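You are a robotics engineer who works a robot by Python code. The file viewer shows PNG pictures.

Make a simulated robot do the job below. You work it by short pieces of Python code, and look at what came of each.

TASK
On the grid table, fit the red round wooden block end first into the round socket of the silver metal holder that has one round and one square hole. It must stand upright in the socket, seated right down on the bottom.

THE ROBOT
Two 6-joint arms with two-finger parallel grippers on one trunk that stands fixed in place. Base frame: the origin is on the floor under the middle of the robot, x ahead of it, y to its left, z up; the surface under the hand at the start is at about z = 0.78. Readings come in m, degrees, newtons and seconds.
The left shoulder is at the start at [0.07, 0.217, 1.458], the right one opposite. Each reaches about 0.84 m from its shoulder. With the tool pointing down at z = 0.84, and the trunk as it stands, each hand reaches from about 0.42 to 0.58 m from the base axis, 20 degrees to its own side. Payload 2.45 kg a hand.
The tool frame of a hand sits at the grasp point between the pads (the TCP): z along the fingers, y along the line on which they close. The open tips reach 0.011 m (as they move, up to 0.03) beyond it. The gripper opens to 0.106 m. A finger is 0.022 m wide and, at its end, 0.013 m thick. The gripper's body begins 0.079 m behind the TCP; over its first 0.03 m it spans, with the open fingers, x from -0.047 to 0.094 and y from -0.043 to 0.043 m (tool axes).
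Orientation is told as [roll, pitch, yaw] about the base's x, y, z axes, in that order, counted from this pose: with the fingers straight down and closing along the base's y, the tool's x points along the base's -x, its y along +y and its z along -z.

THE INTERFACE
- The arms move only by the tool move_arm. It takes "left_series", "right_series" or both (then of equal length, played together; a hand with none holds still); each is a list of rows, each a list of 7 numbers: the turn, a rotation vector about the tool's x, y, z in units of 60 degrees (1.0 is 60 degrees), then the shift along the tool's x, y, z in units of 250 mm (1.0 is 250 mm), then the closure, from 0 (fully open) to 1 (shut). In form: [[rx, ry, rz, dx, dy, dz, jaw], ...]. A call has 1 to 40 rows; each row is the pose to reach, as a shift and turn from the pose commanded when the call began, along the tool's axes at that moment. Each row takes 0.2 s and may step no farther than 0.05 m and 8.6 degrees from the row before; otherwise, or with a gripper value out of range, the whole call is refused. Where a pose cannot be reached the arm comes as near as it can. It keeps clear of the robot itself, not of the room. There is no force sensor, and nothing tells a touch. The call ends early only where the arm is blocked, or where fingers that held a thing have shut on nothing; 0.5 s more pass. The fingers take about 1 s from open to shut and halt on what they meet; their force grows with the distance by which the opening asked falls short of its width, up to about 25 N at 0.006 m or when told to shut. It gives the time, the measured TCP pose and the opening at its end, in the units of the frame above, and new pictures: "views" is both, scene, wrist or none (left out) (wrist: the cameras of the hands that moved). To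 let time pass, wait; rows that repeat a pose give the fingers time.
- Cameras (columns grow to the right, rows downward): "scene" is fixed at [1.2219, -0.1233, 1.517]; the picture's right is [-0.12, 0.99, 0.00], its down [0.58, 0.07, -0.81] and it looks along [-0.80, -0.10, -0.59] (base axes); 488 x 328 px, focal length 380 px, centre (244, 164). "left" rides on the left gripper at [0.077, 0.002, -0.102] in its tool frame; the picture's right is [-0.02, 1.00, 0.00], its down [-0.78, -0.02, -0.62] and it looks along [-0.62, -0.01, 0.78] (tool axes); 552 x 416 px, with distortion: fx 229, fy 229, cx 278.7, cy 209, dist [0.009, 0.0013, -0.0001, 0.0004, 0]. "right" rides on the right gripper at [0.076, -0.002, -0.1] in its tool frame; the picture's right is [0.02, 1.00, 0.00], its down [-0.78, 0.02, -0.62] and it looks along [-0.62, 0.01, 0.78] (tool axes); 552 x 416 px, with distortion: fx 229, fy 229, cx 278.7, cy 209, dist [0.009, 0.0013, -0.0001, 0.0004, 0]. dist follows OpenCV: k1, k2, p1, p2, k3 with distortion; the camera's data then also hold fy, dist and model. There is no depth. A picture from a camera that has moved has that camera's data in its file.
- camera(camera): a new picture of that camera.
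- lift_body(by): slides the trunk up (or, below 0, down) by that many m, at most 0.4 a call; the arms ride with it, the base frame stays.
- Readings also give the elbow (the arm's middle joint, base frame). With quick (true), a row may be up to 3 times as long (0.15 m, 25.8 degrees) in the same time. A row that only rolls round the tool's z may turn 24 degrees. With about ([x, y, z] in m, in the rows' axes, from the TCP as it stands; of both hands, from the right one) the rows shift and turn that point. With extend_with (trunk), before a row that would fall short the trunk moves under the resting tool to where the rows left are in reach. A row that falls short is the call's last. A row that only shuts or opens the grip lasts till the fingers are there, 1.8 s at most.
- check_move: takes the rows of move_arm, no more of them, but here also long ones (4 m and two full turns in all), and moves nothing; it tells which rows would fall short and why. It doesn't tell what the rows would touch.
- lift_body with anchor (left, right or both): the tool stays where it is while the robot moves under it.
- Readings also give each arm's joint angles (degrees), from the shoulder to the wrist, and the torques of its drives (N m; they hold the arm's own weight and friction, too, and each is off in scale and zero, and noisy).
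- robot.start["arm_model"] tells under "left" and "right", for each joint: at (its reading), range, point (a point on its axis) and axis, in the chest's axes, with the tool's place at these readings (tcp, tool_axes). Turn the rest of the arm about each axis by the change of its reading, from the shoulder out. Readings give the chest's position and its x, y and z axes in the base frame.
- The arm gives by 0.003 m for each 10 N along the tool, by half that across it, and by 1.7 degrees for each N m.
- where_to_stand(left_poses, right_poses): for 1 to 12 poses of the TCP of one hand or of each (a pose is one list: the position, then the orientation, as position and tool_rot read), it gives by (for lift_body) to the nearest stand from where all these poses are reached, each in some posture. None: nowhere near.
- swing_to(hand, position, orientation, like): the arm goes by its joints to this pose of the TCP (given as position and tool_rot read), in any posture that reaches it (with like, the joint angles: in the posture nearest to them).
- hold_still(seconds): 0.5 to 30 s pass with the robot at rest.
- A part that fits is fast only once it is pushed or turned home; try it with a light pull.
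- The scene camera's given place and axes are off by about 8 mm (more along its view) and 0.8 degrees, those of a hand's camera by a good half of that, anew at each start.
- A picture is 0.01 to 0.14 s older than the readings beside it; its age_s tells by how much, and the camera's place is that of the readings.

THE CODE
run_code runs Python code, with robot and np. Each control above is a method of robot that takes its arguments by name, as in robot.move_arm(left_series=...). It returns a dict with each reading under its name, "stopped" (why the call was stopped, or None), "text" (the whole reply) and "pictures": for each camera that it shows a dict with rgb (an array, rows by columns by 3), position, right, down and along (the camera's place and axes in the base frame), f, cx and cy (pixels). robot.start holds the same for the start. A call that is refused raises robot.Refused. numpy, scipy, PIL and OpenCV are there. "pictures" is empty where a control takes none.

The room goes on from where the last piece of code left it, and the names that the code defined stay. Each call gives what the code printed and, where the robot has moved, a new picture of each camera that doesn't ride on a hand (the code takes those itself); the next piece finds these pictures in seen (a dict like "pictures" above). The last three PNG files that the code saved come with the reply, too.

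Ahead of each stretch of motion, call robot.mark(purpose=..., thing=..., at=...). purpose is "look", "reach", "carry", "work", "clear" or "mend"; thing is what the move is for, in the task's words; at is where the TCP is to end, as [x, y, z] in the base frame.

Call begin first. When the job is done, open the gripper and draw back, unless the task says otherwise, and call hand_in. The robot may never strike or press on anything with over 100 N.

Request:
begin()

```text
The code runs in /workdir/runs/start0.
clock: 0.0
left_position: [0.5316, 0.2158, 1.0215]
left_tool_rot: [0.1, 0.1, -0.1]
left_grip_width: 0.106
left_joint angles: [22.0, 0.1, 0.0, 81.6, 0.1, -103.5, -0.1]
left_joint torques: [14.05, -0.2, 0.24, 7.39, 0.03, 0.03, -0.03]
left_elbow: [0.2085, 0.2158, 1.1938]
right_position: [0.352, -0.4932, 1.0228]
right_tool_rot: [0.1, 0.1, -0.1]
right_grip_width: 0.106
right_joint angles: [-35.6, 86.8, 0.0, 99.1, 80.4, -55.4, 11.1]
right_joint torques: [7.8, 7.79, 0.17, -0.09, 0.06, 0.13, 0.0]
right_elbow: [0.0853, -0.511, 1.4291]
trunk travel left (down, up): [-0.931, 0.009]
chest position: [0.0043, -0.0013, 1.4573]
chest axes: [[1.0, 0.0002, -0.0024], [-0.0002, 1.0, 0.0013], [0.0024, -0.0013, 1.0]]
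at 0 s; pictures: scene
```

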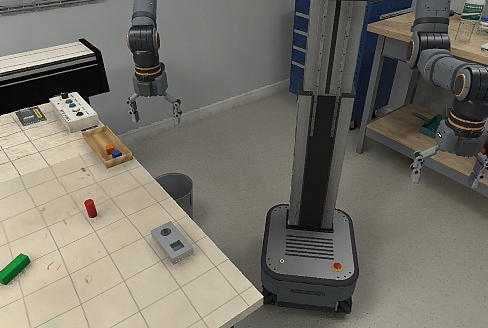

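```python
from PIL import Image
import cv2
print(robot.start.keys())
print(robot.start['text'])
print(robot.start['arm_model'])
pics={}
for c in ['scene','left','right']:
    r=robot.camera(camera=c)
    p=r['pictures'][c]; pics[c]=p
    print(c,{k:v for k,v in p.items() if k!='rgb'})
    im=Image.fromarray(p['rgb']); 
    im.resize((im.width*(3 if c=='scene' else 2),im.height*(3 if c=='scene' else 2)),Image.LANCZOS).save(c+'.png')
```

```text
dict_keys(['stopped', 'text', 'clock', 'left_position', 'left_tool_rot', 'left_grip_width', 'left_joint angles', 'left_joint torques', 'left_elbow', 'right_position', 'right_tool_rot', 'right_grip_width', 'right_joint angles', 'right_joint torques', 'right_elbow', 'trunk travel left (down, up)', 'chest position', 'chest axes', 'pictures', 'arm_model'])
clock: 0.0
left_position: [0.5316, 0.2158, 1.0215]
left_tool_rot: [0.1, 0.1, -0.1]
left_grip_width: 0.106
left_joint angles: [22.0, 0.1, 0.0, 81.6, 0.1, -103.5, -0.1]
left_joint torques: [14.05, -0.2, 0.24, 7.39, 0.03, 0.03, -0.03]
left_elbow: [0.2085, 0.2158, 1.1938]
right_position: [0.352, -0.4932, 1.0228]
right_tool_rot: [0.1, 0.1, -0.1]
right_grip_width: 0.106
right_joint angles: [-35.6, 86.8, 0.0, 99.1, 80.4, -55.4, 11.1]
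right_joint torques: [7.8, 7.79, 0.17, -0.09, 0.06, 0.13, 0.0]
right_elbow: [0.0853, -0.511, 1.4291]
trunk travel left (down, up): [-0.931, 0.009]
chest position: [0.0043, -0.0013, 1.4573]
chest axes: [[1.0, 0.0002, -0.0024], [-0.0002, 1.0, 0.0013], [0.0024, -0.0013, 1.0]]
{'left': {'at': [21.98, 0.07, 0.0, 81.6, 0.06, -103.49, -0.09], 'range': [[-66.0, 170.0], [-23.0, 147.0], [0.0, 0.0], [2.0, 144.0], [-164.0, 164.0], [-115.0, 55.0], [-172.0, 172.0]], 'point': [[0.0664, 0.1496, 0.0004], [0.0664, 0.2186, 0.0003], [0.1001, 0.2186, -0.0824], [0.2059, 0.2186, -0.2642], [0.3131, 0.2187, -0.2685], [0.5261, 0.2188, -0.2165], [0.5263, 0.2187, -0.2715]], 'axis': [[0.0, -1.0, 0.0013], [0.9264, 0.0005, 0.3766], [0.0, 0.0, 0.0], [0.0005, -1.0, 0.0002], [-0.9715, -0.0005, -0.2371], [0.0002, -1.0, 0.0012], [-0.004, 0.0012, 1.0]], 'slides': [False, False, False, False, False, False, False], 'tcp': [0.527, 0.2185, -0.4335], 'tool_axes': [[-1.0, 0.0014, -0.004], [0.0014, 1.0, -0.0012], [0.004, -0.0012, -1.0]]}, 'right': {'at': [-35.58, 86.82, 0.0, 99.09, 80.43, -55.36, 11.05], 'range': [[-66.0, 170.0], [-23.0, 147.0], [0.0, 0.0], [2.0, 144.0], [-164.0, 164.0], [-115.0, 55.0], [-172.0, 172.0]], 'point': [[0.0664, -0.1457, 0.0008], [0.0664, -0.2147, 0.0009], [0.0636, -0.3039, -0.003], [0.081, -0.5119, -0.0293], [0.1674, -0.5249, -0.0917], [0.3448, -0.4905, -0.2157], [0.345, -0.4906, -0.2707]], 'axis': [[0.0, -1.0, 0.0013], [-0.8147, 0.0008, 0.5799], [0.0, 0.0, 0.0], [0.579, -0.0544, 0.8135], [0.8096, 0.157, -0.5656], [0.1918, -0.9814, 0.0022], [0.0036, -0.0015, -1.0]], 'slides': [False, False, False, False, False, False, False], 'tcp': [0.3456, -0.4908, -0.4327], 'tool_axes': [[-1.0, -0.0002, -0.0036], [-0.0001, 1.0, -0.0015], [0.0036, -0.0015, -1.0]]}}
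scene {'position': array([ 1.2219, -0.1233,  1.517 ]), 'right': array([-0.1241,  0.9923,  0.    ]), 'down': array([ 0.5819,  0.0728, -0.81  ]), 'along': array([-0.8037, -0.1005, -0.5864]), 'f': 380.0, 'cx': 244.0, 'cy': 164.0, 'age_s': 0.091}
left {'position': array([0.4531, 0.218 , 1.1245]), 'right': array([2.350e-02, 9.997e-01, 6.000e-04]), 'down': array([ 0.7829, -0.0188,  0.6219]), 'along': array([ 0.6217, -0.0141, -0.7831]), 'f': 229.0, 'cx': 278.7, 'cy': 209.0, 'fy': 229.0, 'dist': array([ 0.009 ,  0.0013, -0.0001,  0.0004,  0.    ]), 'model': 'radial', 'age_s': 0.089}
right {'position': array([ 0.2741, -0.495 ,  1.1211]), 'right': array([-2.370e-02,  9.998e-01,  6.000e-04]), 'down': array([0.7842, 0.0182, 0.6203]), 'along': array([ 0.6201,  0.0152, -0.7844]), 'f': 229.0, 'cx': 278.7, 'cy': 209.0, 'fy': 229.0, 'dist': array([ 0.009 ,  0.0013, -0.0001,  0.0004,  0.    ]), 'model': 'radial', 'age_s': 0.075}
at 0 s; pictures: scene.png, left.png, right.png
```

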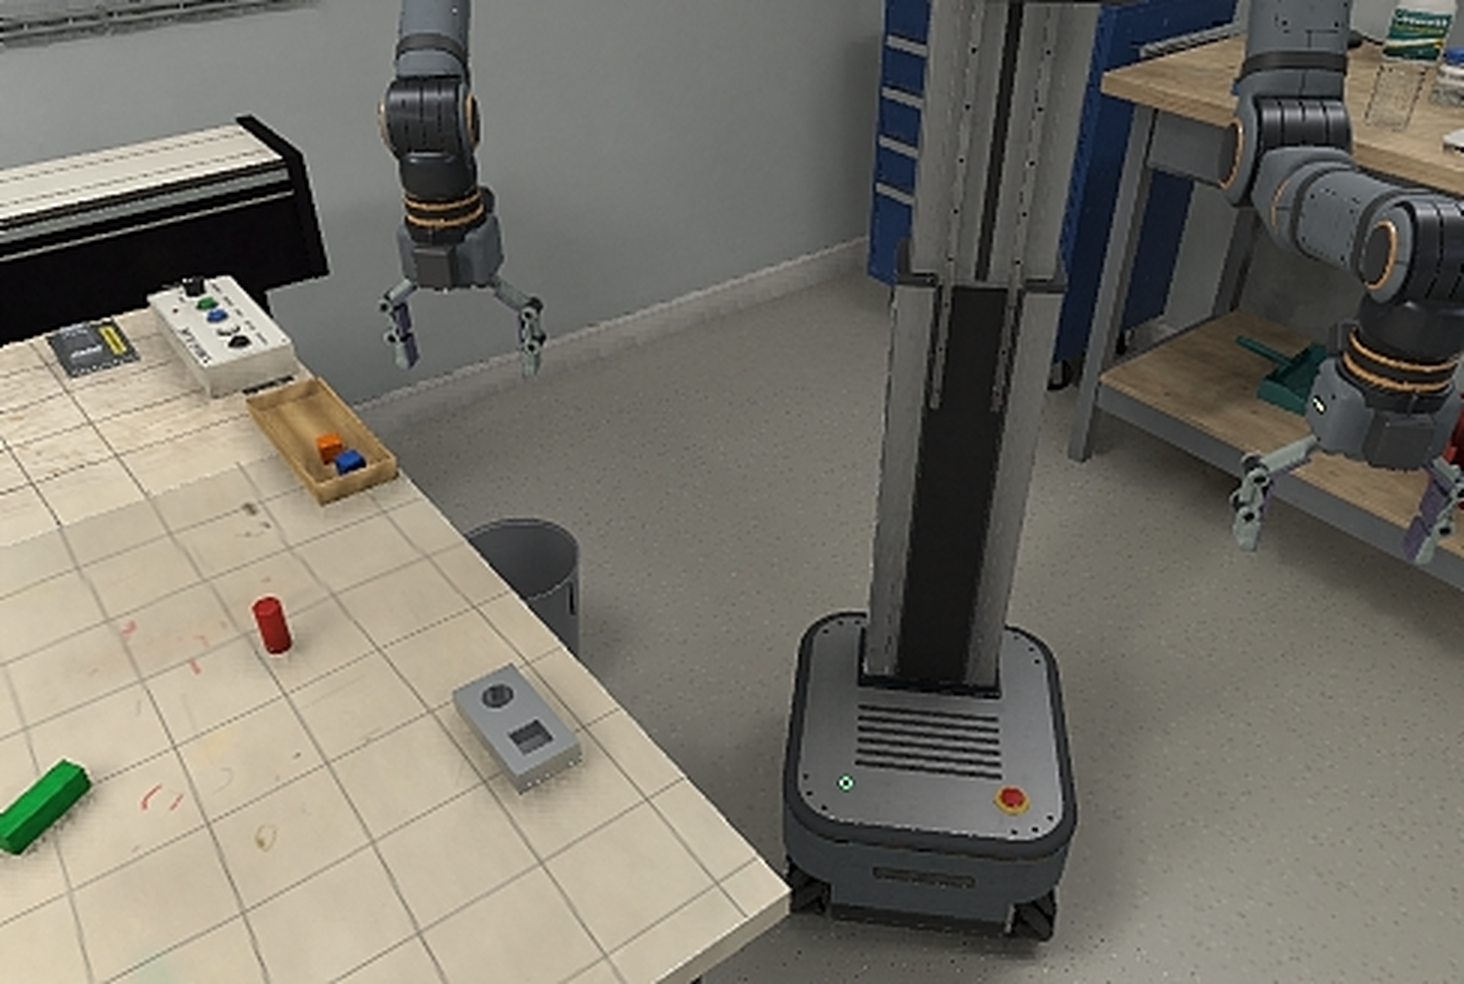

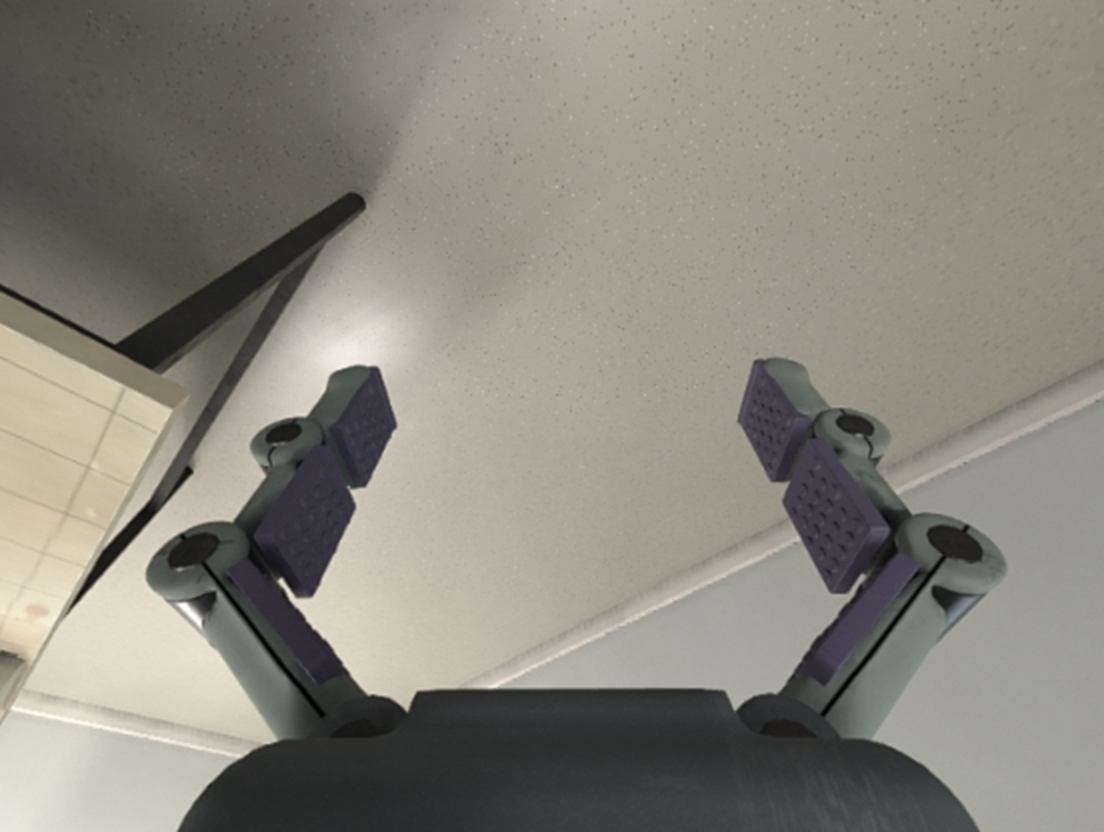

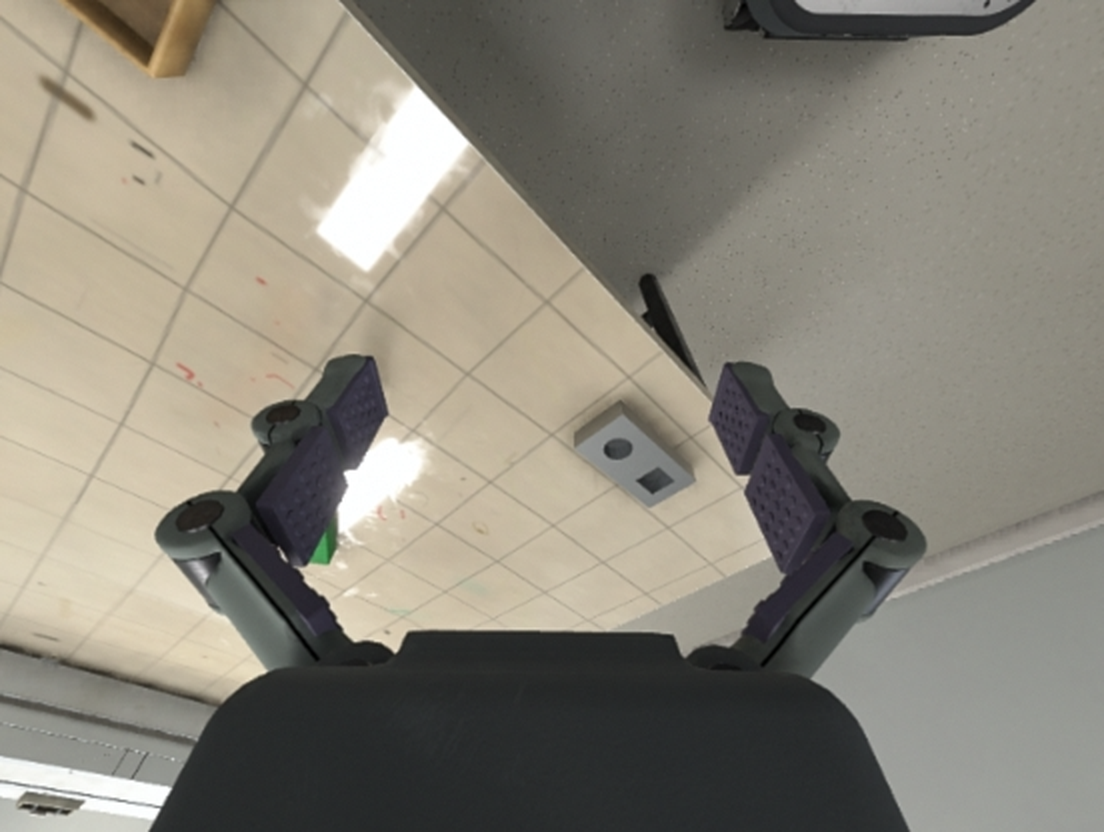

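```python
def ray(p,u,v):
    if 'dist' in p:
        K=np.array([[p['f'],0,p['cx']],[0,p['fy'],p['cy']],[0,0,1]])
        x,y=cv2.undistortPoints(np.array([[[u,v]]],float),K,np.array(p['dist'],float))[0,0]
    else:
        x=(u-p['cx'])/p['f']; y=(v-p['cy'])/p['f']
    d=x*np.array(p['right'])+y*np.array(p['down'])+np.array(p['along'])
    return np.array(p['position']),d/np.linalg.norm(d)
def onz(p,u,v,z):
    o,d=ray(p,u,v); return o+d*(z-o[2])/d[2]
def proj(p,X):
    X=np.atleast_2d(X)-np.array(p['position'])
    c=np.stack([X@np.array(p['right']),X@np.array(p['down']),X@np.array(p['along'])],1)
    K=np.array([[p['f'],0,p['cx']],[0,p.get('fy',p['f']),p['cy']],[0,0,1]])
    return cv2.projectPoints(c,np.zeros(3),np.zeros(3),K,np.array(p.get('dist',np.zeros(5)),float))[0][:,0]
def tri(*rs):
    A=np.zeros((3,3));b=np.zeros(3)
    for o,d in rs:
        M=np.eye(3)-np.outer(d,d);A+=M;b+=M@o
    X=np.linalg.solve(A,b)
    return X,[np.linalg.norm(np.cross(X-o,d)) for o,d in rs]
def crop(p,box,s,name):
    im=Image.fromarray(p['rgb']).crop(box); im.resize((im.width*s,im.height*s),Image.BICUBIC).save(name)
crop(pics['scene'],(70,185,120,235),16,'a.png')
crop(pics['scene'],(140,210,205,275),14,'b.png')
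crop(pics['right'],(275,190,360,265),12,'c.png')
```

```text
at 0 s; pictures: a.png, b.png, c.png
```

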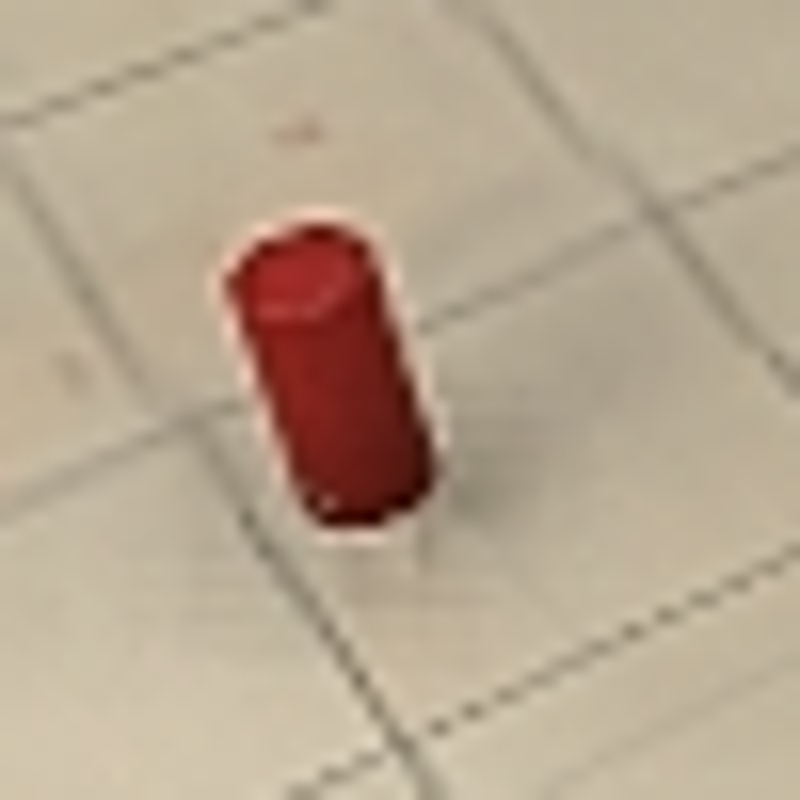

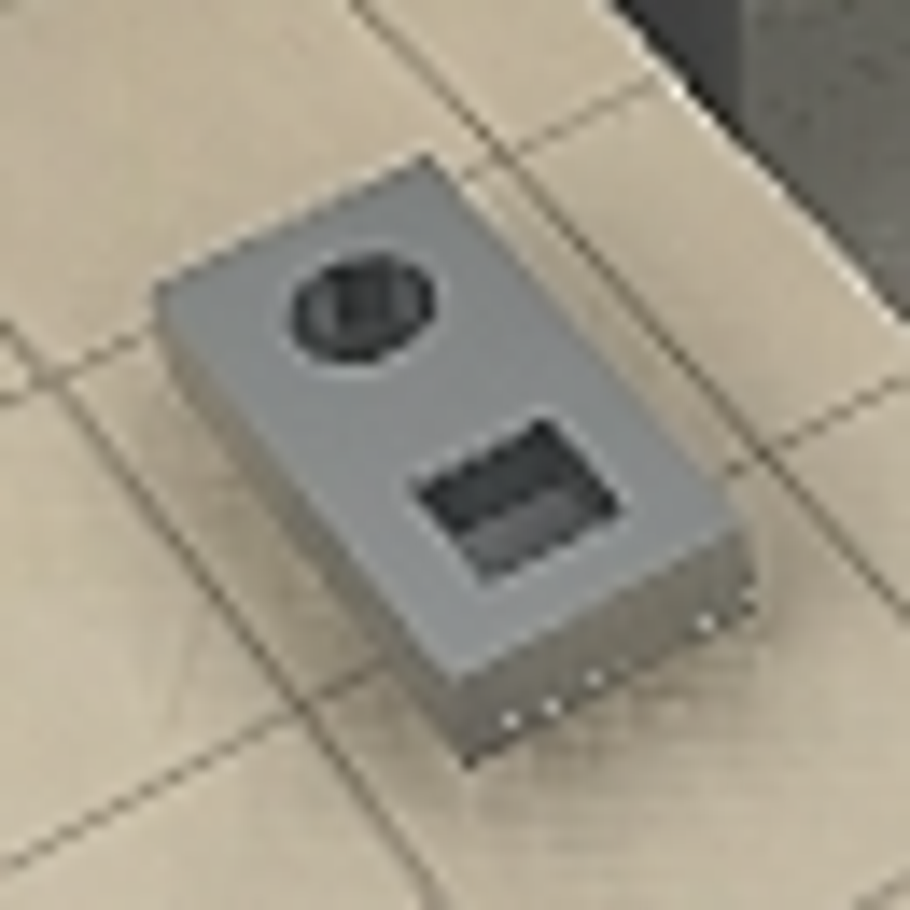

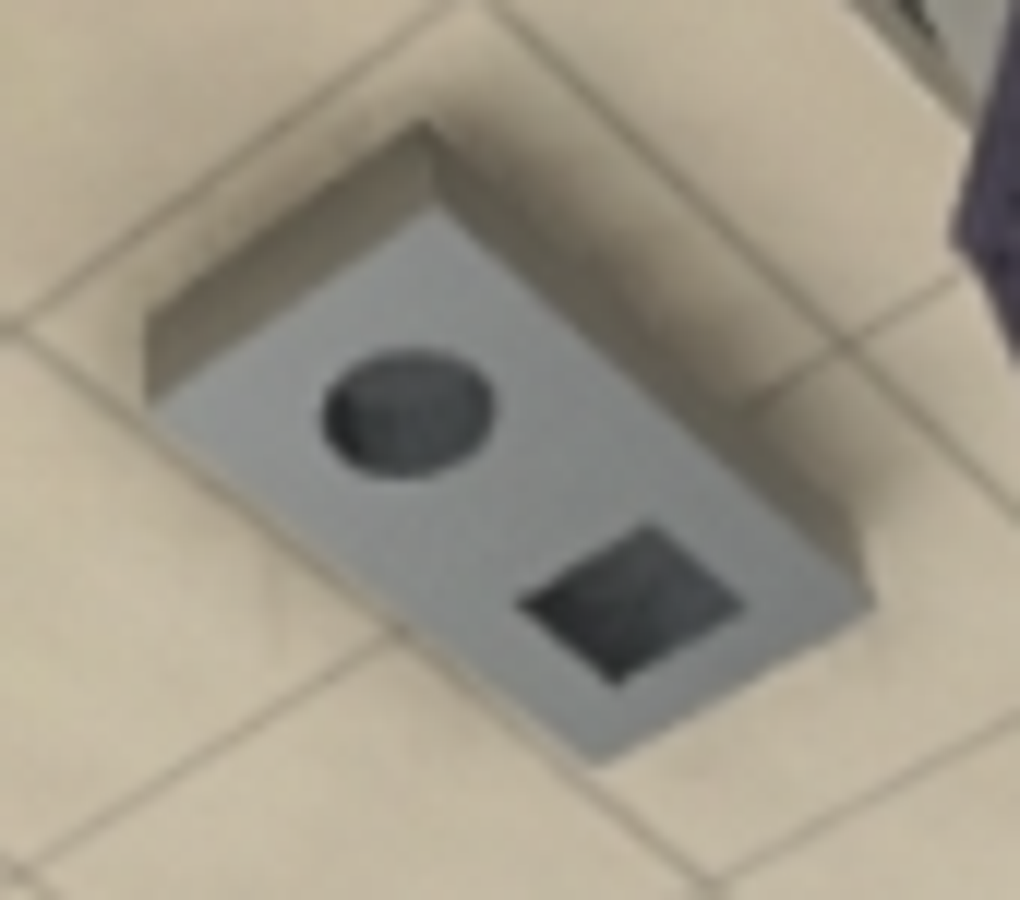

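```python
S=pics['scene'];R0=pics['right']
sc=lambda x,y:(140+x/14,210+y/14)
rc=lambda x,y:(275+x/12-.5,190+y/12-.5)
pairs={'hole':((363,307),(408,413)),'c1':((428,153),(437,203)),'c2':((153,292),(147,407)),'c3':((455,682),(598,768)),'c4':((742,527),(877,602)),'sq1':((548,416),(648,523)),'sq2':((412,485),(515,604)),'sq3':((487,584),(617,688)),'sq4':((625,510),(745,604))}
for k,(a,b) in pairs.items():
    X,e=tri(ray(S,*sc(*a)),ray(R0,*rc(*b)));print(k,X.round(4),np.round(e,4))
for k,(a,b) in {'g1':((765,457),(848,347)),'g2':((55,377),(12,328)),'g3':((302,708),(712,885)),'g4':((503,157),(472,-15))}.items():
    X,e=tri(ray(S,*sc(*a)),ray(R0,*rc(*b)));print(k,X.round(4),np.round(e,4))
for z in [.77,.78,.79]:
    b=onz(S,70+368/16,185+480/16,z); print(z,b)
    o,d=ray(S,70+302/16,185+272/16)
    print(tri((o,d),(b,np.array([0,0,1.]))))
print(np.linalg.norm(b-S['position']), (b-S['position'])@S['along'])
```

```text
hole [ 0.5607 -0.421   0.7972] [0.011 0.011]
c1 [ 0.5196 -0.4207  0.7962] [0.0112 0.0112]
c2 [ 0.5601 -0.4619  0.7967] [0.0115 0.0115]
c3 [ 0.6446 -0.3791  0.7972] [0.0104 0.0104]
c4 [ 0.6043 -0.3378  0.7955] [0.01 0.01]
sq1 [ 0.584  -0.3793  0.7975] [0.0109 0.0109]
sq2 [ 0.6027 -0.399   0.7979] [0.0107 0.0107]
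sq3 [ 0.6233 -0.3791  0.7977] [0.0103 0.0103]
sq4 [ 0.6036 -0.3599  0.7966] [0.0107 0.0107]
g1 [ 0.5675 -0.3445  0.7724] [0.0105 0.0105]
g2 [ 0.5629 -0.4833  0.7747] [0.0115 0.0115]
g3 [ 0.662  -0.3782  0.8151] [0.0088 0.0088]
g4 [ 0.4962 -0.4151  0.7726] [0.0114 0.0114]
0.77 [ 0.49512603 -0.64454589  0.77      ]
(array([ 0.49511387, -0.64452893,  0.81891326]), [np.float64(2.086528498426167e-05), np.float64(2.0865284984211367e-05)])
0.78 [ 0.50485527 -0.63756803  0.78      ]
(array([ 0.50484327, -0.6375513 ,  0.82825847]), [np.float64(2.058596390006891e-05), np.float64(2.058596390014148e-05)])
0.79 [ 0.5145845  -0.63059018  0.79      ]
(array([ 0.51457267, -0.63057367,  0.83760367]), [np.float64(2.030664281592771e-05), np.float64(2.030664281594902e-05)])
1.1340932652420803 1.0457649275365142
at 0 s; pictures: none, as the robot has not moved
```

```python
from scipy.spatial.transform import Rotation as Rot
for ori in ([0,0,0],[0,0,-40],[0,-10,-40],[0,-15,-40],[0,-20,-40],[0,-30,-40]):
    try:
        r=robot.where_to_stand(right_poses=[[.5,-.64,.825]+ori,[.5,-.64,.89]+ori,[.56,-.42,.89]+ori,[.56,-.42,.83]+ori])
        print(ori,r['text'])
    except Exception as e: print(ori,e)
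print(proj(R0,[[.5,-.64,.775],[.5,-.64,.825]])*2)
```

```text
[0, 0, 0] by: None
[0, 0, -40] by: None
[0, -10, -40] by: -0.3
[0, -15, -40] by: -0.3
[0, -20, -40] by: -0.3
[0, -30, -40] by: -0.3
[[388.82885403 372.99808407]
 [370.97675065 406.64548901]]
at 0 s; pictures: scene
```

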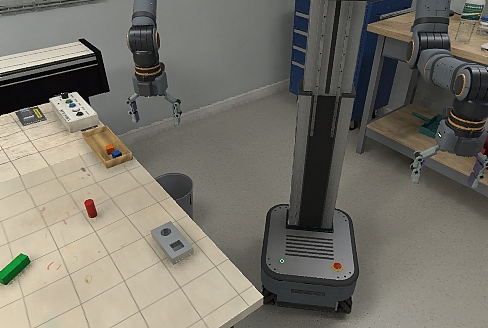

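```python
crop(S,(0,140,270,328),5,'a.png')
crop(R0,(0,0,400,330),4,'b.png')
crop(S,(115,50,195,135),12,'c.png')
```

```text
at 0 s; pictures: a.png, b.png, c.png
```

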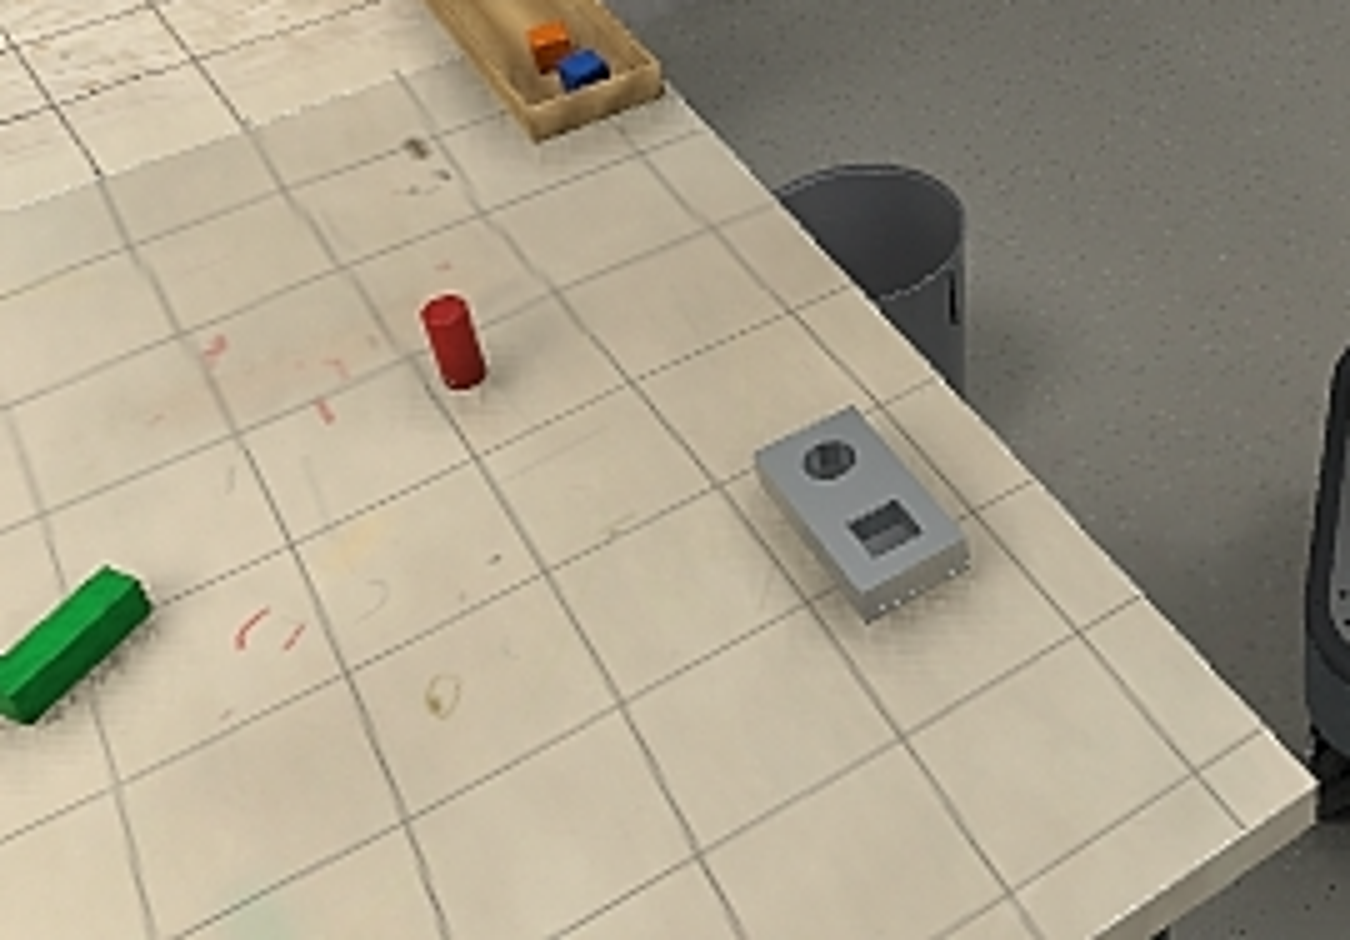

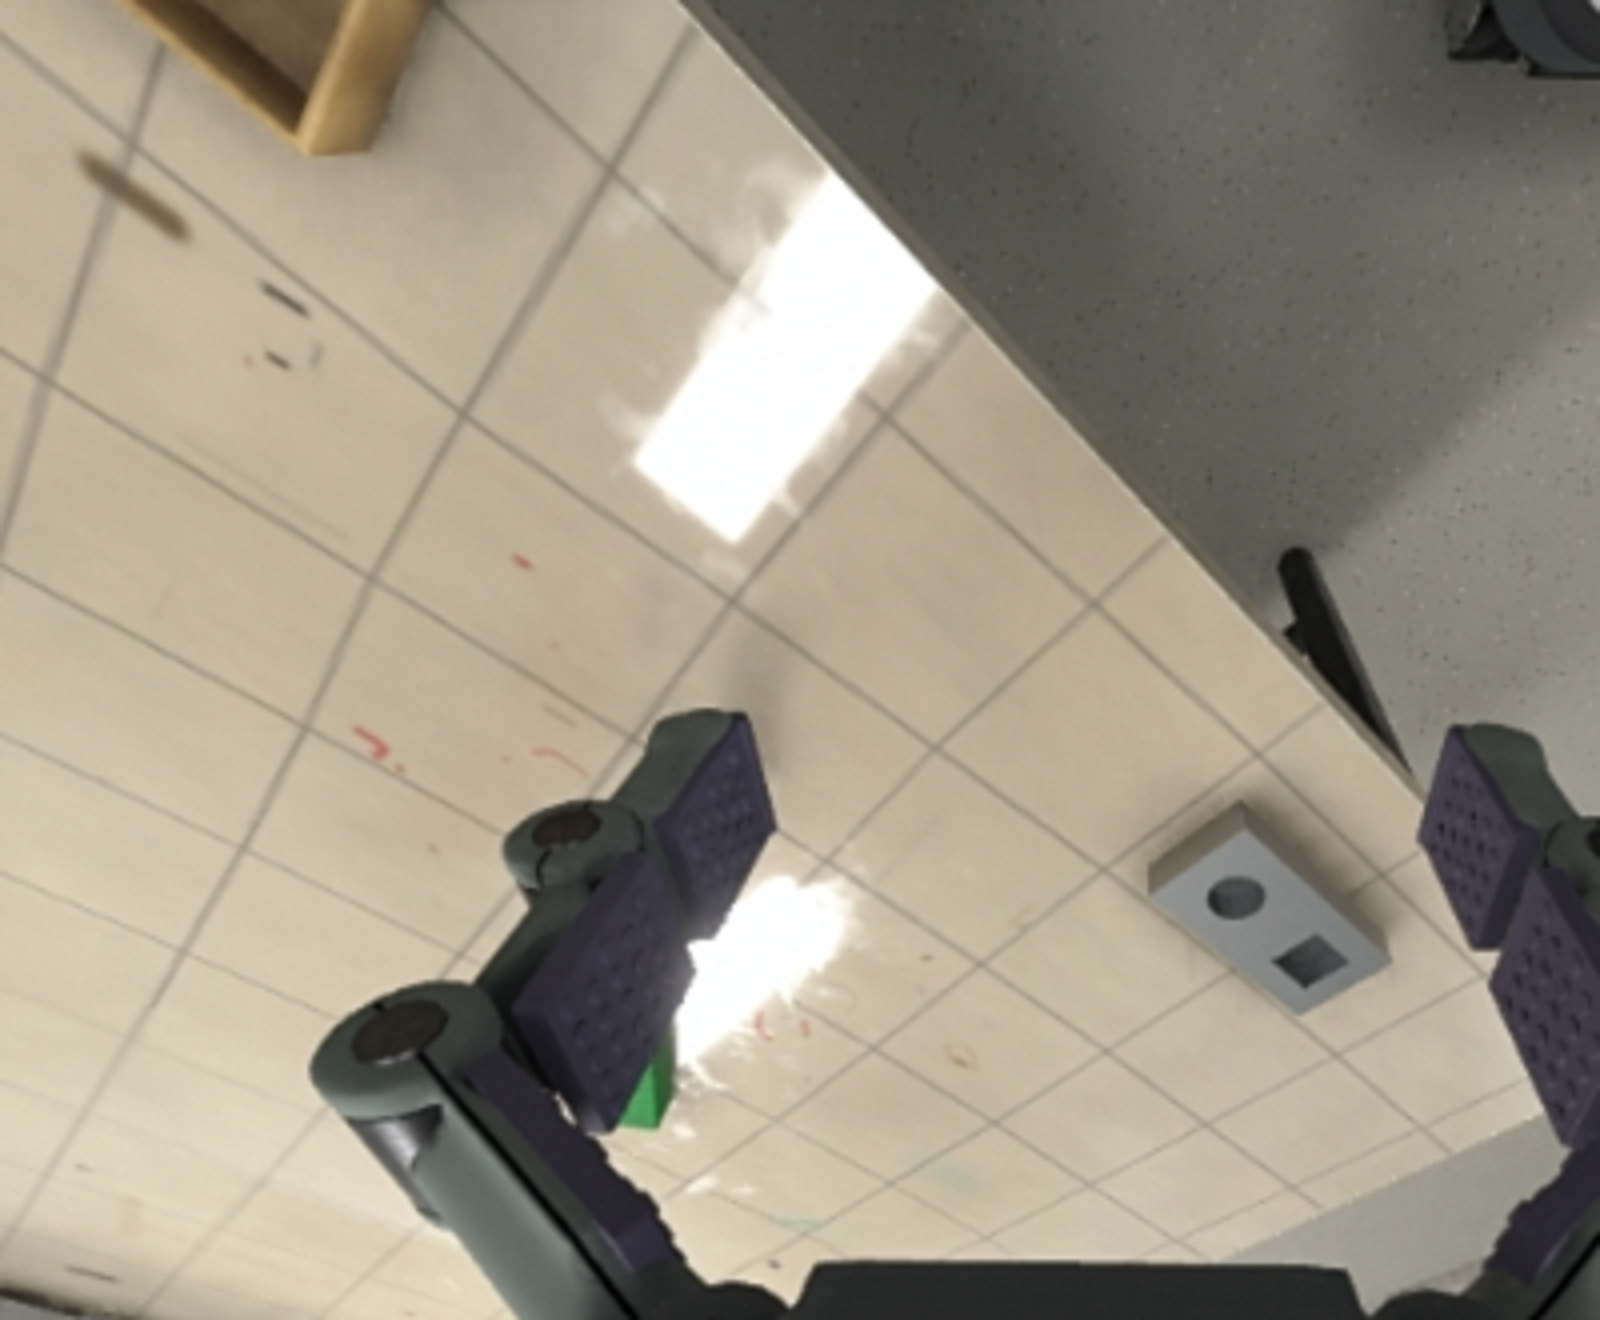

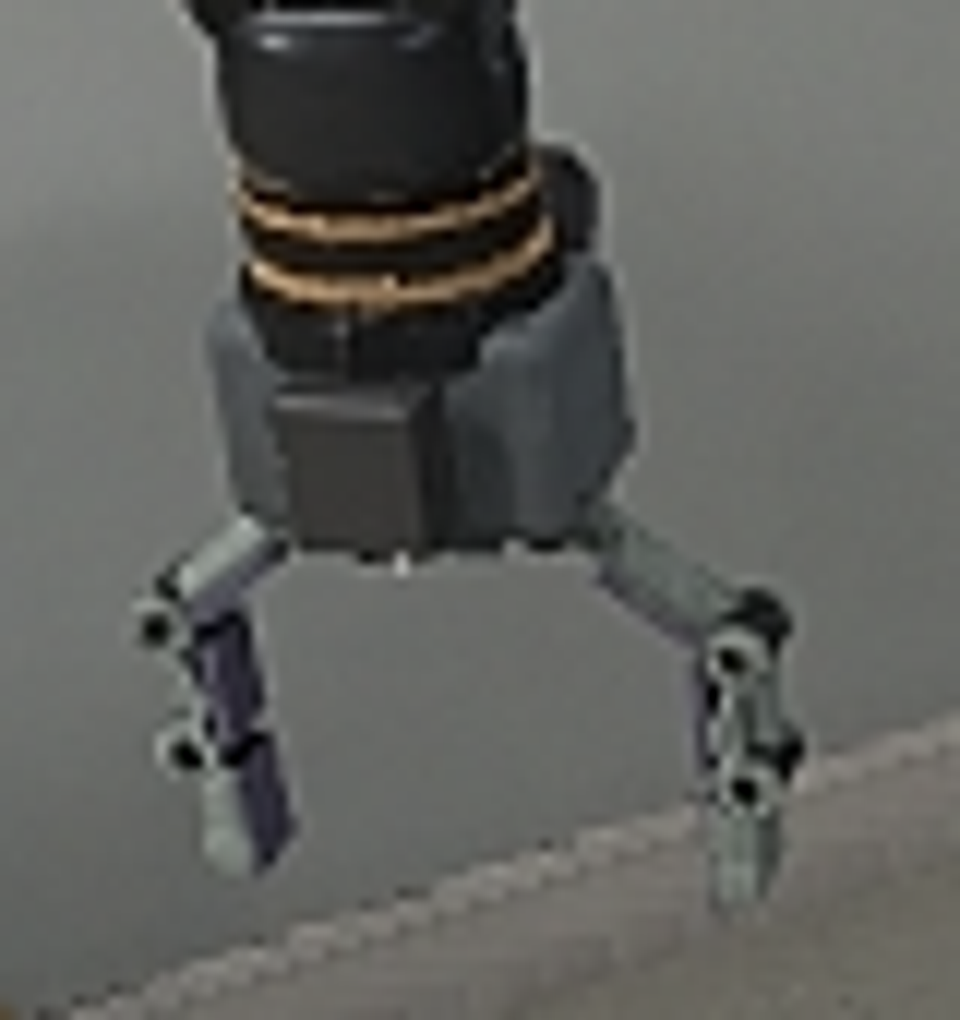

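```python
from scipy.optimize import least_squares
gs={(0,0):(642,153),(0,1):(712,226),(0,2):(791,311),(0,3):(880,406),(0,4):(973,513),(0,5):(1078,634),
(1,-1):(440,136),(1,0):(484,212),(1,1):(553,290),(1,2):(631,381),(1,3):(720,484),(1,4):(808,603),(1,5):(902,738),(1,6):(1007,893),
(2,-1):(283,188),(2,0):(344,267),(2,2):(477,458),(2,3):(545,572),(2,4):(618,705),(2,5):(698,855),(3,0):(179,333),(3,3):(347,672),(3,4):(406,820)}
gr={(0,0):(613,170),(0,1):(886,416),(0,2):(1095,603),(0,3):(1258,754),(0,4):(1383,876),(0,5):(1483,974),
(1,-1):(133,147),(1,0):(464,415),(1,1):(732,603),(1,2):(937,748),(1,3):(1104,869),(1,4):(1233,970),(1,5):(1337,1053),(1,6):(1422,1128),
(2,-1):(46,379),(2,0):(371,579),(2,2):(826,862),(2,3):(980,964),(2,4):(1108,1051),(2,5):(1210,1124),(3,0):(306,726),(3,3):(875,1050),(3,4):(996,1123)}
keys=list(gs)
us=np.array([[gs[k][0]/5,140+gs[k][1]/5] for k in keys]); ur=np.array([gr[k] for k in keys])/4-.5
def pert(p,d):
    M=np.stack([p['right'],p['down'],p['along']],1); M=Rot.from_matrix(M).as_matrix()
    q=dict(p); q['position']=np.array(p['position'])+M@d[:3]; M2=M@Rot.from_rotvec(d[3:6]).as_matrix()
    q['right'],q['down'],q['along']=M2.T; return q
RD=np.diag([-1.,1,-1])
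def Rtool(o): return Rot.from_euler('xyz',o,degrees=True).as_matrix()@RD
st=robot.start
P0=np.array(st['right_position']);T0=Rtool(st['right_tool_rot']);PL=np.array(st['left_position'])
tips=np.array([P0+T0@[0,-.058,.011],P0+T0@[0,.058,.011],PL+T0@[0,-.058,.011],PL+T0@[0,.058,.011]])
tipuv=np.array([[115+255/12,50+858/12],[115+748/12,50+895/12],[1247/3,543/3],[1420/3,558/3]])
print(proj(S,tips),tipuv)
def res(x):
    s=pert(S,x[:6]);r=pert(R0,x[6:12]);z=x[12]
    X=np.array([onz(r,*u,z) for u in ur])
    return np.r_[(proj(s,X)-us).ravel()/.4,x[:3]/.008,x[3:6]/np.radians(.6),x[6:9]/.003,x[9:12]/np.radians(.3),(z-.78)/.01,(proj(s,tips)-tipuv).ravel()/1.]
o=least_squares(res,np.r_[np.zeros(12),.78]);x=o.x
print(x[:3],np.degrees(x[3:6]),x[6:9],np.degrees(x[9:12]),x[12]);print(o.fun.round(1))
S1=pert(S,x[:6]);R1=pert(R0,x[6:12]);zt=x[12]
for k,(a,b) in pairs.items():
    X,e=tri(ray(S1,*sc(*a)),ray(R1,*rc(*b)));print(k,X.round(4),np.round(e,4))
b=onz(S1,70+368/16,185+480/16,zt); print(b, tri(ray(S1,70+302/16,185+272/16),(b,np.array([0,0,1.]))))
for k,u in zip(keys,ur): print(k,onz(R1,*u,zt).round(4))
```

```text
[[128.15130562 117.12113072]
 [169.40147379 119.68474673]
 [412.21668469 177.40467542]
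 [468.56189781 181.53342157]] [[136.25       121.5       ]
 [177.33333333 124.58333333]
 [415.66666667 181.        ]
 [473.33333333 186.        ]]
[-0.00203895 -0.0016182  -0.01311357] [ 0.34376209 -0.81589257 -0.37253538] [ 0.00430335  0.00131574 -0.00921886] [ 0.24243567 -0.14726749  0.00829093] 0.7781773663392854
[-0.7  0.5 -0.1  1.1  0.6 -0.   0.   0.1  0.1  0.3 -1.2 -0.7 -1.2  0.1
 -0.4 -0.2  0.8  1.4  0.4  0.4 -1.1  0.5 -1.2 -0.1 -0.2 -1.8 -0.2  1.2
  1.5 -0.6 -1.3 -0.7 -1.3 -0.3 -0.6 -0.4  1.7 -0.6  2.3 -0.1  2.5 -0.7
 -1.   1.4 -0.3  0.6 -0.3 -0.2 -1.6  0.6 -1.4 -0.6  1.4  0.4 -3.1  0.8
 -0.5  0.  -0.2  0.3 -1.4 -0.3 -1.8  1.3  0.4 -0.2 -0.1]
hole [ 0.5604 -0.4277  0.8022] [0.0002 0.0002]
c1 [ 0.5186 -0.4278  0.8018] [0. 0.]
c2 [ 0.561  -0.4689  0.801 ] [0.0005 0.0005]
c3 [ 0.6446 -0.3849  0.8017] [0.0004 0.0004]
c4 [ 0.6024 -0.3441  0.801 ] [0.0001 0.0001]
sq1 [ 0.583  -0.3858  0.8028] [0.0004 0.0004]
sq2 [ 0.6025 -0.4053  0.8027] [0.0003 0.0003]
sq3 [ 0.6229 -0.3852  0.8025] [0.0001 0.0001]
sq4 [ 0.6024 -0.3661  0.8019] [0.0005 0.0005]
[ 0.50223378 -0.66425961  0.77817737] (array([ 0.50222426, -0.66424676,  0.82728394]), [np.float64(1.5997486185612785e-05), np.float64(1.599748618549755e-05)])
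(0, 0) [ 0.2863 -0.6464  0.7782]
(0, 1) [ 0.3548 -0.5719  0.7782]
(0, 2) [ 0.4237 -0.4967  0.7782]
(0, 3) [ 0.4945 -0.4222  0.7782]
(0, 4) [ 0.5656 -0.351   0.7782]
(0, 5) [ 0.6347 -0.282   0.7782]
(1, -1) [ 0.2854 -0.7892  0.7782]
(1, 0) [ 0.3584 -0.7219  0.7782]
(1, 1) [ 0.4271 -0.6437  0.7782]
(1, 2) [ 0.4946 -0.5676  0.7782]
(1, 3) [ 0.5642 -0.4912  0.7782]
(1, 4) [ 0.6349 -0.4195  0.7782]
(1, 5) [ 0.704  -0.3506  0.7782]
(1, 6) [ 0.7776 -0.2832  0.7782]
(2, -1) [ 0.3513 -0.8602  0.7782]
(2, 0) [ 0.4207 -0.7841  0.7782]
(2, 2) [ 0.5629 -0.6294  0.7782]
(2, 3) [ 0.6335 -0.5579  0.7782]
(2, 4) [ 0.7055 -0.4869  0.7782]
(2, 5) [ 0.7769 -0.4201  0.7782]
(3, 0) [ 0.4898 -0.845   0.7782]
(3, 3) [ 0.7078 -0.6254  0.7782]
(3, 4) [ 0.7791 -0.5578  0.7782]
at 0 s; pictures: none, as the robot has not moved
```

```python
AM=st['arm_model']['right']; CP0=np.array(st['chest position']); CA0=np.array(st['chest axes']).T
def fk(q,dz=0,cp=None,ca=None):
    cp=CP0+[0,0,dz] if cp is None else cp; ca=CA0 if ca is None else ca
    Rm=np.eye(3);t=np.zeros(3);pts=[]
    for i in range(7):
        a=np.array(AM['axis'][i]);p=np.array(AM['point'][i]); pts.append(cp+ca@(Rm@p+t))
        if np.linalg.norm(a)<.5: continue
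        Ri=Rot.from_rotvec(a/np.linalg.norm(a)*np.radians(q[i]-AM['at'][i])).as_matrix()
        t=t+Rm@(p-Ri@p);Rm=Rm@Ri
    return cp+ca@(Rm@np.array(AM['tcp'])+t),ca@Rm@np.array(AM['tool_axes']).T,np.array(pts)
IDX=[0,1,3,4,5,6]
def ik(P,T,dz,q0):
    def f(v):
        q=np.zeros(7);q[IDX]=v;p,Rm,_=fk(q,dz)
        return np.r_[(p-P)*1000,np.degrees(Rot.from_matrix(Rm.T@T).as_rotvec())]
    rg=np.array(AM['range'])[IDX]
    o=least_squares(f,np.clip(np.array(q0)[IDX],rg[:,0]+.01,rg[:,1]-.01),bounds=(rg[:,0],rg[:,1]))
    q=np.zeros(7);q[IDX]=o.x;return q,np.linalg.norm(o.fun)
np.set_printoptions(suppress=True,linewidth=150)
for tilt,dz in [(15,-.3),(20,-.25),(20,-.3),(25,-.2),(25,-.25),(30,-.13),(35,-.13)]:
    print(tilt,dz)
    q,e=ik(P0,T0,dz,AM['at']);print('  anchored',q.round(0),round(e,2))
    for P,yaw in [([.48,-.64,.89],-46),([.5,-.66,.83],-46),([.5,-.66,.88],-46),([.56,-.428,.88],-46),([.56,-.428,.835],-46),([.56,-.428,.835],-23)]:
        q,e=ik(np.array(P),Rtool([0,-tilt,yaw]),dz,q);print('  ',P,yaw,q.round(0),round(e,2),fk(q,dz)[2][3].round(2))
```

```text
15 -0.3
  anchored [  10.   93.    0.  100.   96. -115.   10.] 16.39
   [0.48, -0.64, 0.89] -46 [ 20.  65.   0.  72.  53. -89.  29.] 0.0 [ 0.14 -0.48  1.05]
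   [0.5, -0.66, 0.83] -46 [ 29.  54.   0.  57.  40. -83.  19.] 0.0 [ 0.18 -0.46  1.02]
   [0.5, -0.66, 0.88] -46 [ 32.  57.   0.  61.  42. -89.  20.] 0.0 [ 0.18 -0.47  1.04]
   [0.56, -0.428, 0.88] -46 [  31.   31.    0.   88.   19. -108.   40.] 0.0 [ 0.23 -0.37  0.95]
   [0.56, -0.428, 0.835] -46 [  27.   29.    0.   86.   18. -102.   40.] 0.0 [ 0.22 -0.36  0.94]
   [0.56, -0.428, 0.835] -23 [ 25.  34.   0.  87.  28. -98.  20.] 0.0 [ 0.2  -0.38  0.95]
20 -0.25
  anchored [   4.   90.    0.  100.   92. -111.   10.] 18.22
   [0.48, -0.64, 0.89] -46 [ 10.  65.   0.  75.  53. -76.  34.] 0.0 [ 0.12 -0.49  1.09]
   [0.5, -0.66, 0.83] -46 [ 21.  53.   0.  58.  40. -72.  22.] 0.0 [ 0.16 -0.45  1.05]
   [0.5, -0.66, 0.88] -46 [ 21.  57.   0.  64.  44. -78.  25.] 0.0 [ 0.16 -0.47  1.07]
   [0.56, -0.428, 0.88] -46 [ 24.  29.   0.  90.  14. -99.  42.] 0.0 [ 0.2  -0.36  0.98]
   [0.56, -0.428, 0.835] -46 [ 21.  27.   0.  86.  12. -92.  42.] 0.0 [ 0.19 -0.35  0.97]
   [0.56, -0.428, 0.835] -23 [ 18.  32.   0.  88.  25. -87.  21.] 0.0 [ 0.17 -0.38  0.98]
20 -0.3
  anchored [  10.   93.    0.  100.   96. -115.   10.] 16.39
   [0.48, -0.64, 0.89] -46 [ 11.  71.   0.  78.  57. -80.  35.] 0.0 [ 0.12 -0.5   1.07]
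   [0.5, -0.66, 0.83] -46 [ 21.  57.   0.  64.  44. -78.  25.] 0.0 [ 0.16 -0.47  1.02]
   [0.5, -0.66, 0.88] -46 [ 24.  61.   0.  68.  46. -84.  26.] 0.0 [ 0.16 -0.48  1.04]
   [0.56, -0.428, 0.88] -46 [  28.   31.    0.   93.   16. -106.   42.] 0.0 [ 0.22 -0.37  0.94]
   [0.56, -0.428, 0.835] -46 [ 24.  29.   0.  90.  15. -99.  42.] 0.0 [ 0.2  -0.36  0.93]
   [0.56, -0.428, 0.835] -23 [ 20.  35.   0.  92.  28. -94.  22.] 0.0 [ 0.18 -0.39  0.94]
25 -0.2
  anchored [  -5.   90.    0.  100.   91. -103.   10.] 18.1
   [0.48, -0.64, 0.89] -46 [  3.  62.   0.  76.  47. -66.  37.] 0.0 [ 0.11 -0.48  1.12]
   [0.5, -0.66, 0.83] -46 [ 17.  49.   0.  56.  37. -61.  24.] 0.0 [ 0.16 -0.44  1.08]
   [0.5, -0.66, 0.88] -46 [ 15.  55.   0.  64.  41. -67.  28.] 0.0 [ 0.14 -0.46  1.1 ]
   [0.56, -0.428, 0.88] -46 [ 18.  26.   0.  89.   8. -88.  43.] 0.0 [ 0.18 -0.35  1.01]
   [0.56, -0.428, 0.835] -46 [ 16.  24.   0.  83.   6. -81.  43.] 0.0 [ 0.17 -0.33  1.  ]
   [0.56, -0.428, 0.835] -23 [ 12.  30.   0.  85.  21. -75.  21.] 0.0 [ 0.15 -0.36  1.01]
25 -0.25
  anchored [   4.   90.    0.  100.   92. -111.   10.] 18.22
   [0.48, -0.64, 0.89] -46 [  1.  70.   0.  80.  54. -68.  40.] 0.0 [ 0.1  -0.5   1.11]
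   [0.5, -0.66, 0.83] -46 [ 15.  55.   0.  64.  41. -67.  28.] 0.0 [ 0.14 -0.46  1.05]
   [0.5, -0.66, 0.88] -46 [ 14.  60.   0.  70.  45. -72.  30.] 0.0 [ 0.14 -0.47  1.07]
   [0.56, -0.428, 0.88] -46 [ 20.  28.   0.  93.  11. -96.  43.] 0.0 [ 0.19 -0.36  0.97]
   [0.56, -0.428, 0.835] -46 [ 18.  26.   0.  89.   8. -89.  43.] 0.0 [ 0.18 -0.35  0.96]
   [0.56, -0.428, 0.835] -23 [ 13.  34.   0.  92.  24. -82.  23.] 0.0 [ 0.16 -0.38  0.97]
30 -0.13
  anchored [-16.  90.   0. 100.  89. -89.  10.] 14.93
   [0.48, -0.64, 0.89] -46 [  2.  53.   0.  70.  36. -55.  37.] 0.0 [ 0.11 -0.45  1.15]
   [0.5, -0.66, 0.83] -46 [ 19.  42.   0.  45.  30. -46.  22.] 0.0 [ 0.17 -0.41  1.13]
   [0.5, -0.66, 0.88] -46 [ 13.  48.   0.  58.  33. -54.  28.] 0.0 [ 0.14 -0.44  1.14]
   [0.56, -0.428, 0.88] -46 [ 13.  21.   0.  82.  -0. -74.  45.] 0.0 [ 0.16 -0.32  1.06]
   [0.56, -0.428, 0.835] -46 [ 13.  19.   0.  74.  -3. -66.  46.] 0.0 [ 0.17 -0.31  1.06]
   [0.56, -0.428, 0.835] -23 [  9.  25.   0.  77.  15. -59.  21.] 0.0 [ 0.14 -0.34  1.07]
35 -0.13
  anchored [-16.  90.   0. 100.  89. -89.  10.] 14.93
   [0.48, -0.64, 0.89] -46 [ -2.  53.   0.  73.  31. -50.  43.] 0.0 [ 0.1  -0.45  1.15]
   [0.5, -0.66, 0.83] -46 [ 14.  42.   0.  50.  26. -41.  28.] 0.0 [ 0.15 -0.42  1.12]
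   [0.5, -0.66, 0.88] -46 [  8.  48.   0.  62.  30. -49.  34.] 0.0 [ 0.13 -0.44  1.14]
   [0.56, -0.428, 0.88] -46 [ 10.  20.   0.  84.  -5. -70.  47.] 0.0 [ 0.15 -0.32  1.06]
   [0.56, -0.428, 0.835] -46 [ 11.  18.   0.  76.  -8. -62.  49.] 0.0 [ 0.15 -0.31  1.06]
   [0.56, -0.428, 0.835] -23 [  6.  25.   0.  79.  12. -53.  23.] 0.0 [ 0.13 -0.34  1.06]
at 0 s; pictures: none, as the robot has not moved
```

```python
from scipy.spatial.transform import Slerp
TILT=22;YAW=-46
TG=Rtool([0,-TILT,YAW])
q=np.array(AM['at'])
for P,dz in [([.478,-.637,1.06],0),([.478,-.637,.88],-.18),([.502,-.664,.83],-.18),([.502,-.664,.88],-.18),([.56,-.428,.88],-.18),([.56,-.428,.83],-.18)]:
    q,e=ik(np.array(P),TG,dz,q);print(P,q.round(0),round(e,2))
cmdP=P0.copy();cmdT=T0.copy();cmdJ=0.
def rows_from(poses):
    return [list(map(float,np.r_[np.degrees(Rot.from_matrix(cmdT.T@T).as_rotvec())/60,cmdT.T@(P-cmdP)/.25,j])) for P,T,j in poses]
def line(P,T,j,n):
    sl=Slerp([0,1],Rot.from_matrix([cmdT,T]));out=[]
    for i in range(1,n+1):
        t=i/n;s=t*t*(3-2*t)
        out.append((cmdP+(np.array(P)-cmdP)*s,sl(s).as_matrix(),cmdJ+(j-cmdJ)*s))
    return out
ps=line([.478,-.637,1.06],TG,.4,11)
print(robot.check_move(right_series=rows_from(ps))['text'])
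q=np.array(AM['at'])
for P,T,j in ps:
    q,e=ik(P,T,0,q);print(q.round(0),round(e,2))
```

```text
[0.478, -0.637, 1.06] [  7.  57.   0.  70.  44. -67.  32.] 0.0
[0.478, -0.637, 0.88] [  7.  57.   0.  70.  44. -67.  32.] 0.0
[0.502, -0.664, 0.83] [ 24.  46.   0.  46.  35. -60.  18.] 0.0
[0.502, -0.664, 0.88] [ 21.  51.   0.  56.  38. -67.  22.] 0.0
[0.56, -0.428, 0.88] [ 19.  25.   0.  84.  10. -87.  42.] 0.0
[0.56, -0.428, 0.83] [ 18.  23.   0.  77.   7. -79.  42.] 0.0
every row is in reach
[-30.  80.   0.  98.  76. -62.  10.] 0.0
[-28.  79.   0.  96.  75. -62.  11.] 0.0
[-25.  77.   0.  94.  73. -62.  14.] 0.0
[-21.  75.   0.  91.  70. -63.  17.] 0.0
[-17.  71.   0.  88.  66. -65.  20.] 0.0
[-11.  68.   0.  84.  62. -66.  23.] 0.0
[ -6.  64.   0.  81.  57. -67.  26.] 0.0
[ -1.  61.   0.  77.  52. -67.  28.] 0.0
[  3.  59.   0.  74.  48. -67.  30.] 0.0
[  6.  57.   0.  71.  46. -67.  32.] 0.0
[  7.  57.   0.  70.  44. -67.  32.] 0.0
at 0 s; pictures: scene
```

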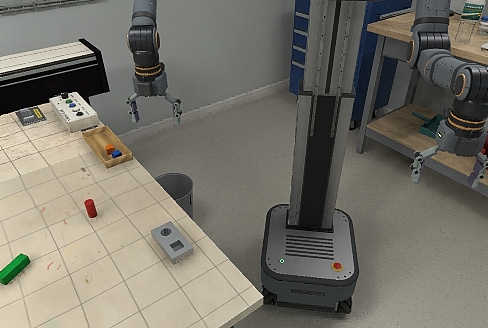

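```python
views=[]
def snap(r,n=3):
    v={'P':np.array(r['right_position']),'T':Rtool(r['right_tool_rot']),'w':r['right_grip_width'],'r':{k:x for k,x in r.items() if k!='pictures'},'cmdP':cmdP.copy(),'cmdT':cmdT.copy()}
    for c in ['right','scene']:
        L=[robot.camera(camera=c)['pictures'][c] for _ in range(n)]
        p=dict(L[-1]);p['f32']=np.mean([l['rgb'].astype(np.float32) for l in L],0);p['rgb']=p['f32'].round().astype(np.uint8);v[c]=p
    views.append(v);return v
def go(ps):
    global cmdP,cmdT,cmdJ
    r=robot.move_arm(right_series=rows_from(ps))
    cmdP,cmdT,cmdJ=np.array(ps[-1][0],float),ps[-1][1].copy(),ps[-1][2]
    print('stopped',r['stopped']);print(r['text']);print('meas-cmd mm',((np.array(r['right_position'])-cmdP)*1000).round(1))
    return r
snap(st)
robot.mark(purpose='reach',thing='red round wooden block',at=[.502,-.664,.83])
r=go(ps)
v=snap(r)
crop(v['right'],(0,0,552,416),3,'a.png')
```

```text
stopped None
clock: 2.9
left_position: [0.5316, 0.2157, 1.0217]
left_tool_rot: [0.1, 0.1, -0.1]
left_grip_width: 0.106
left_joint angles: [22.0, 0.1, 0.0, 81.7, 0.0, -103.6, -0.1]
left_joint torques: [14.64, 0.0, 0.25, 7.15, 0.03, 0.06, -0.03]
left_elbow: [0.2085, 0.2158, 1.1938]
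right_position: [0.4766, -0.6366, 1.0594]
right_tool_rot: [0.0, -22.2, -45.8]
right_grip_width: 0.0648
right_joint angles: [4.8, 58.1, 0.0, 72.4, 45.9, -66.4, 33.8]
right_joint torques: [10.37, 10.9, 0.2, 2.84, -0.25, 0.84, 0.01]
right_elbow: [0.114, -0.4689, 1.3041]
right joints allow a turn about the tool's z of: [140.0, -200.0]
trunk travel left (down, up): [-0.931, 0.009]
chest position: [0.0046, -0.0014, 1.4573]
chest axes: [[1.0, 0.0, -0.0026], [0.0, 1.0, 0.0014], [0.0026, -0.0014, 1.0]]
meas-cmd mm [-1.4  0.4 -0.6]
at 3 s; pictures: scene, a.png
```

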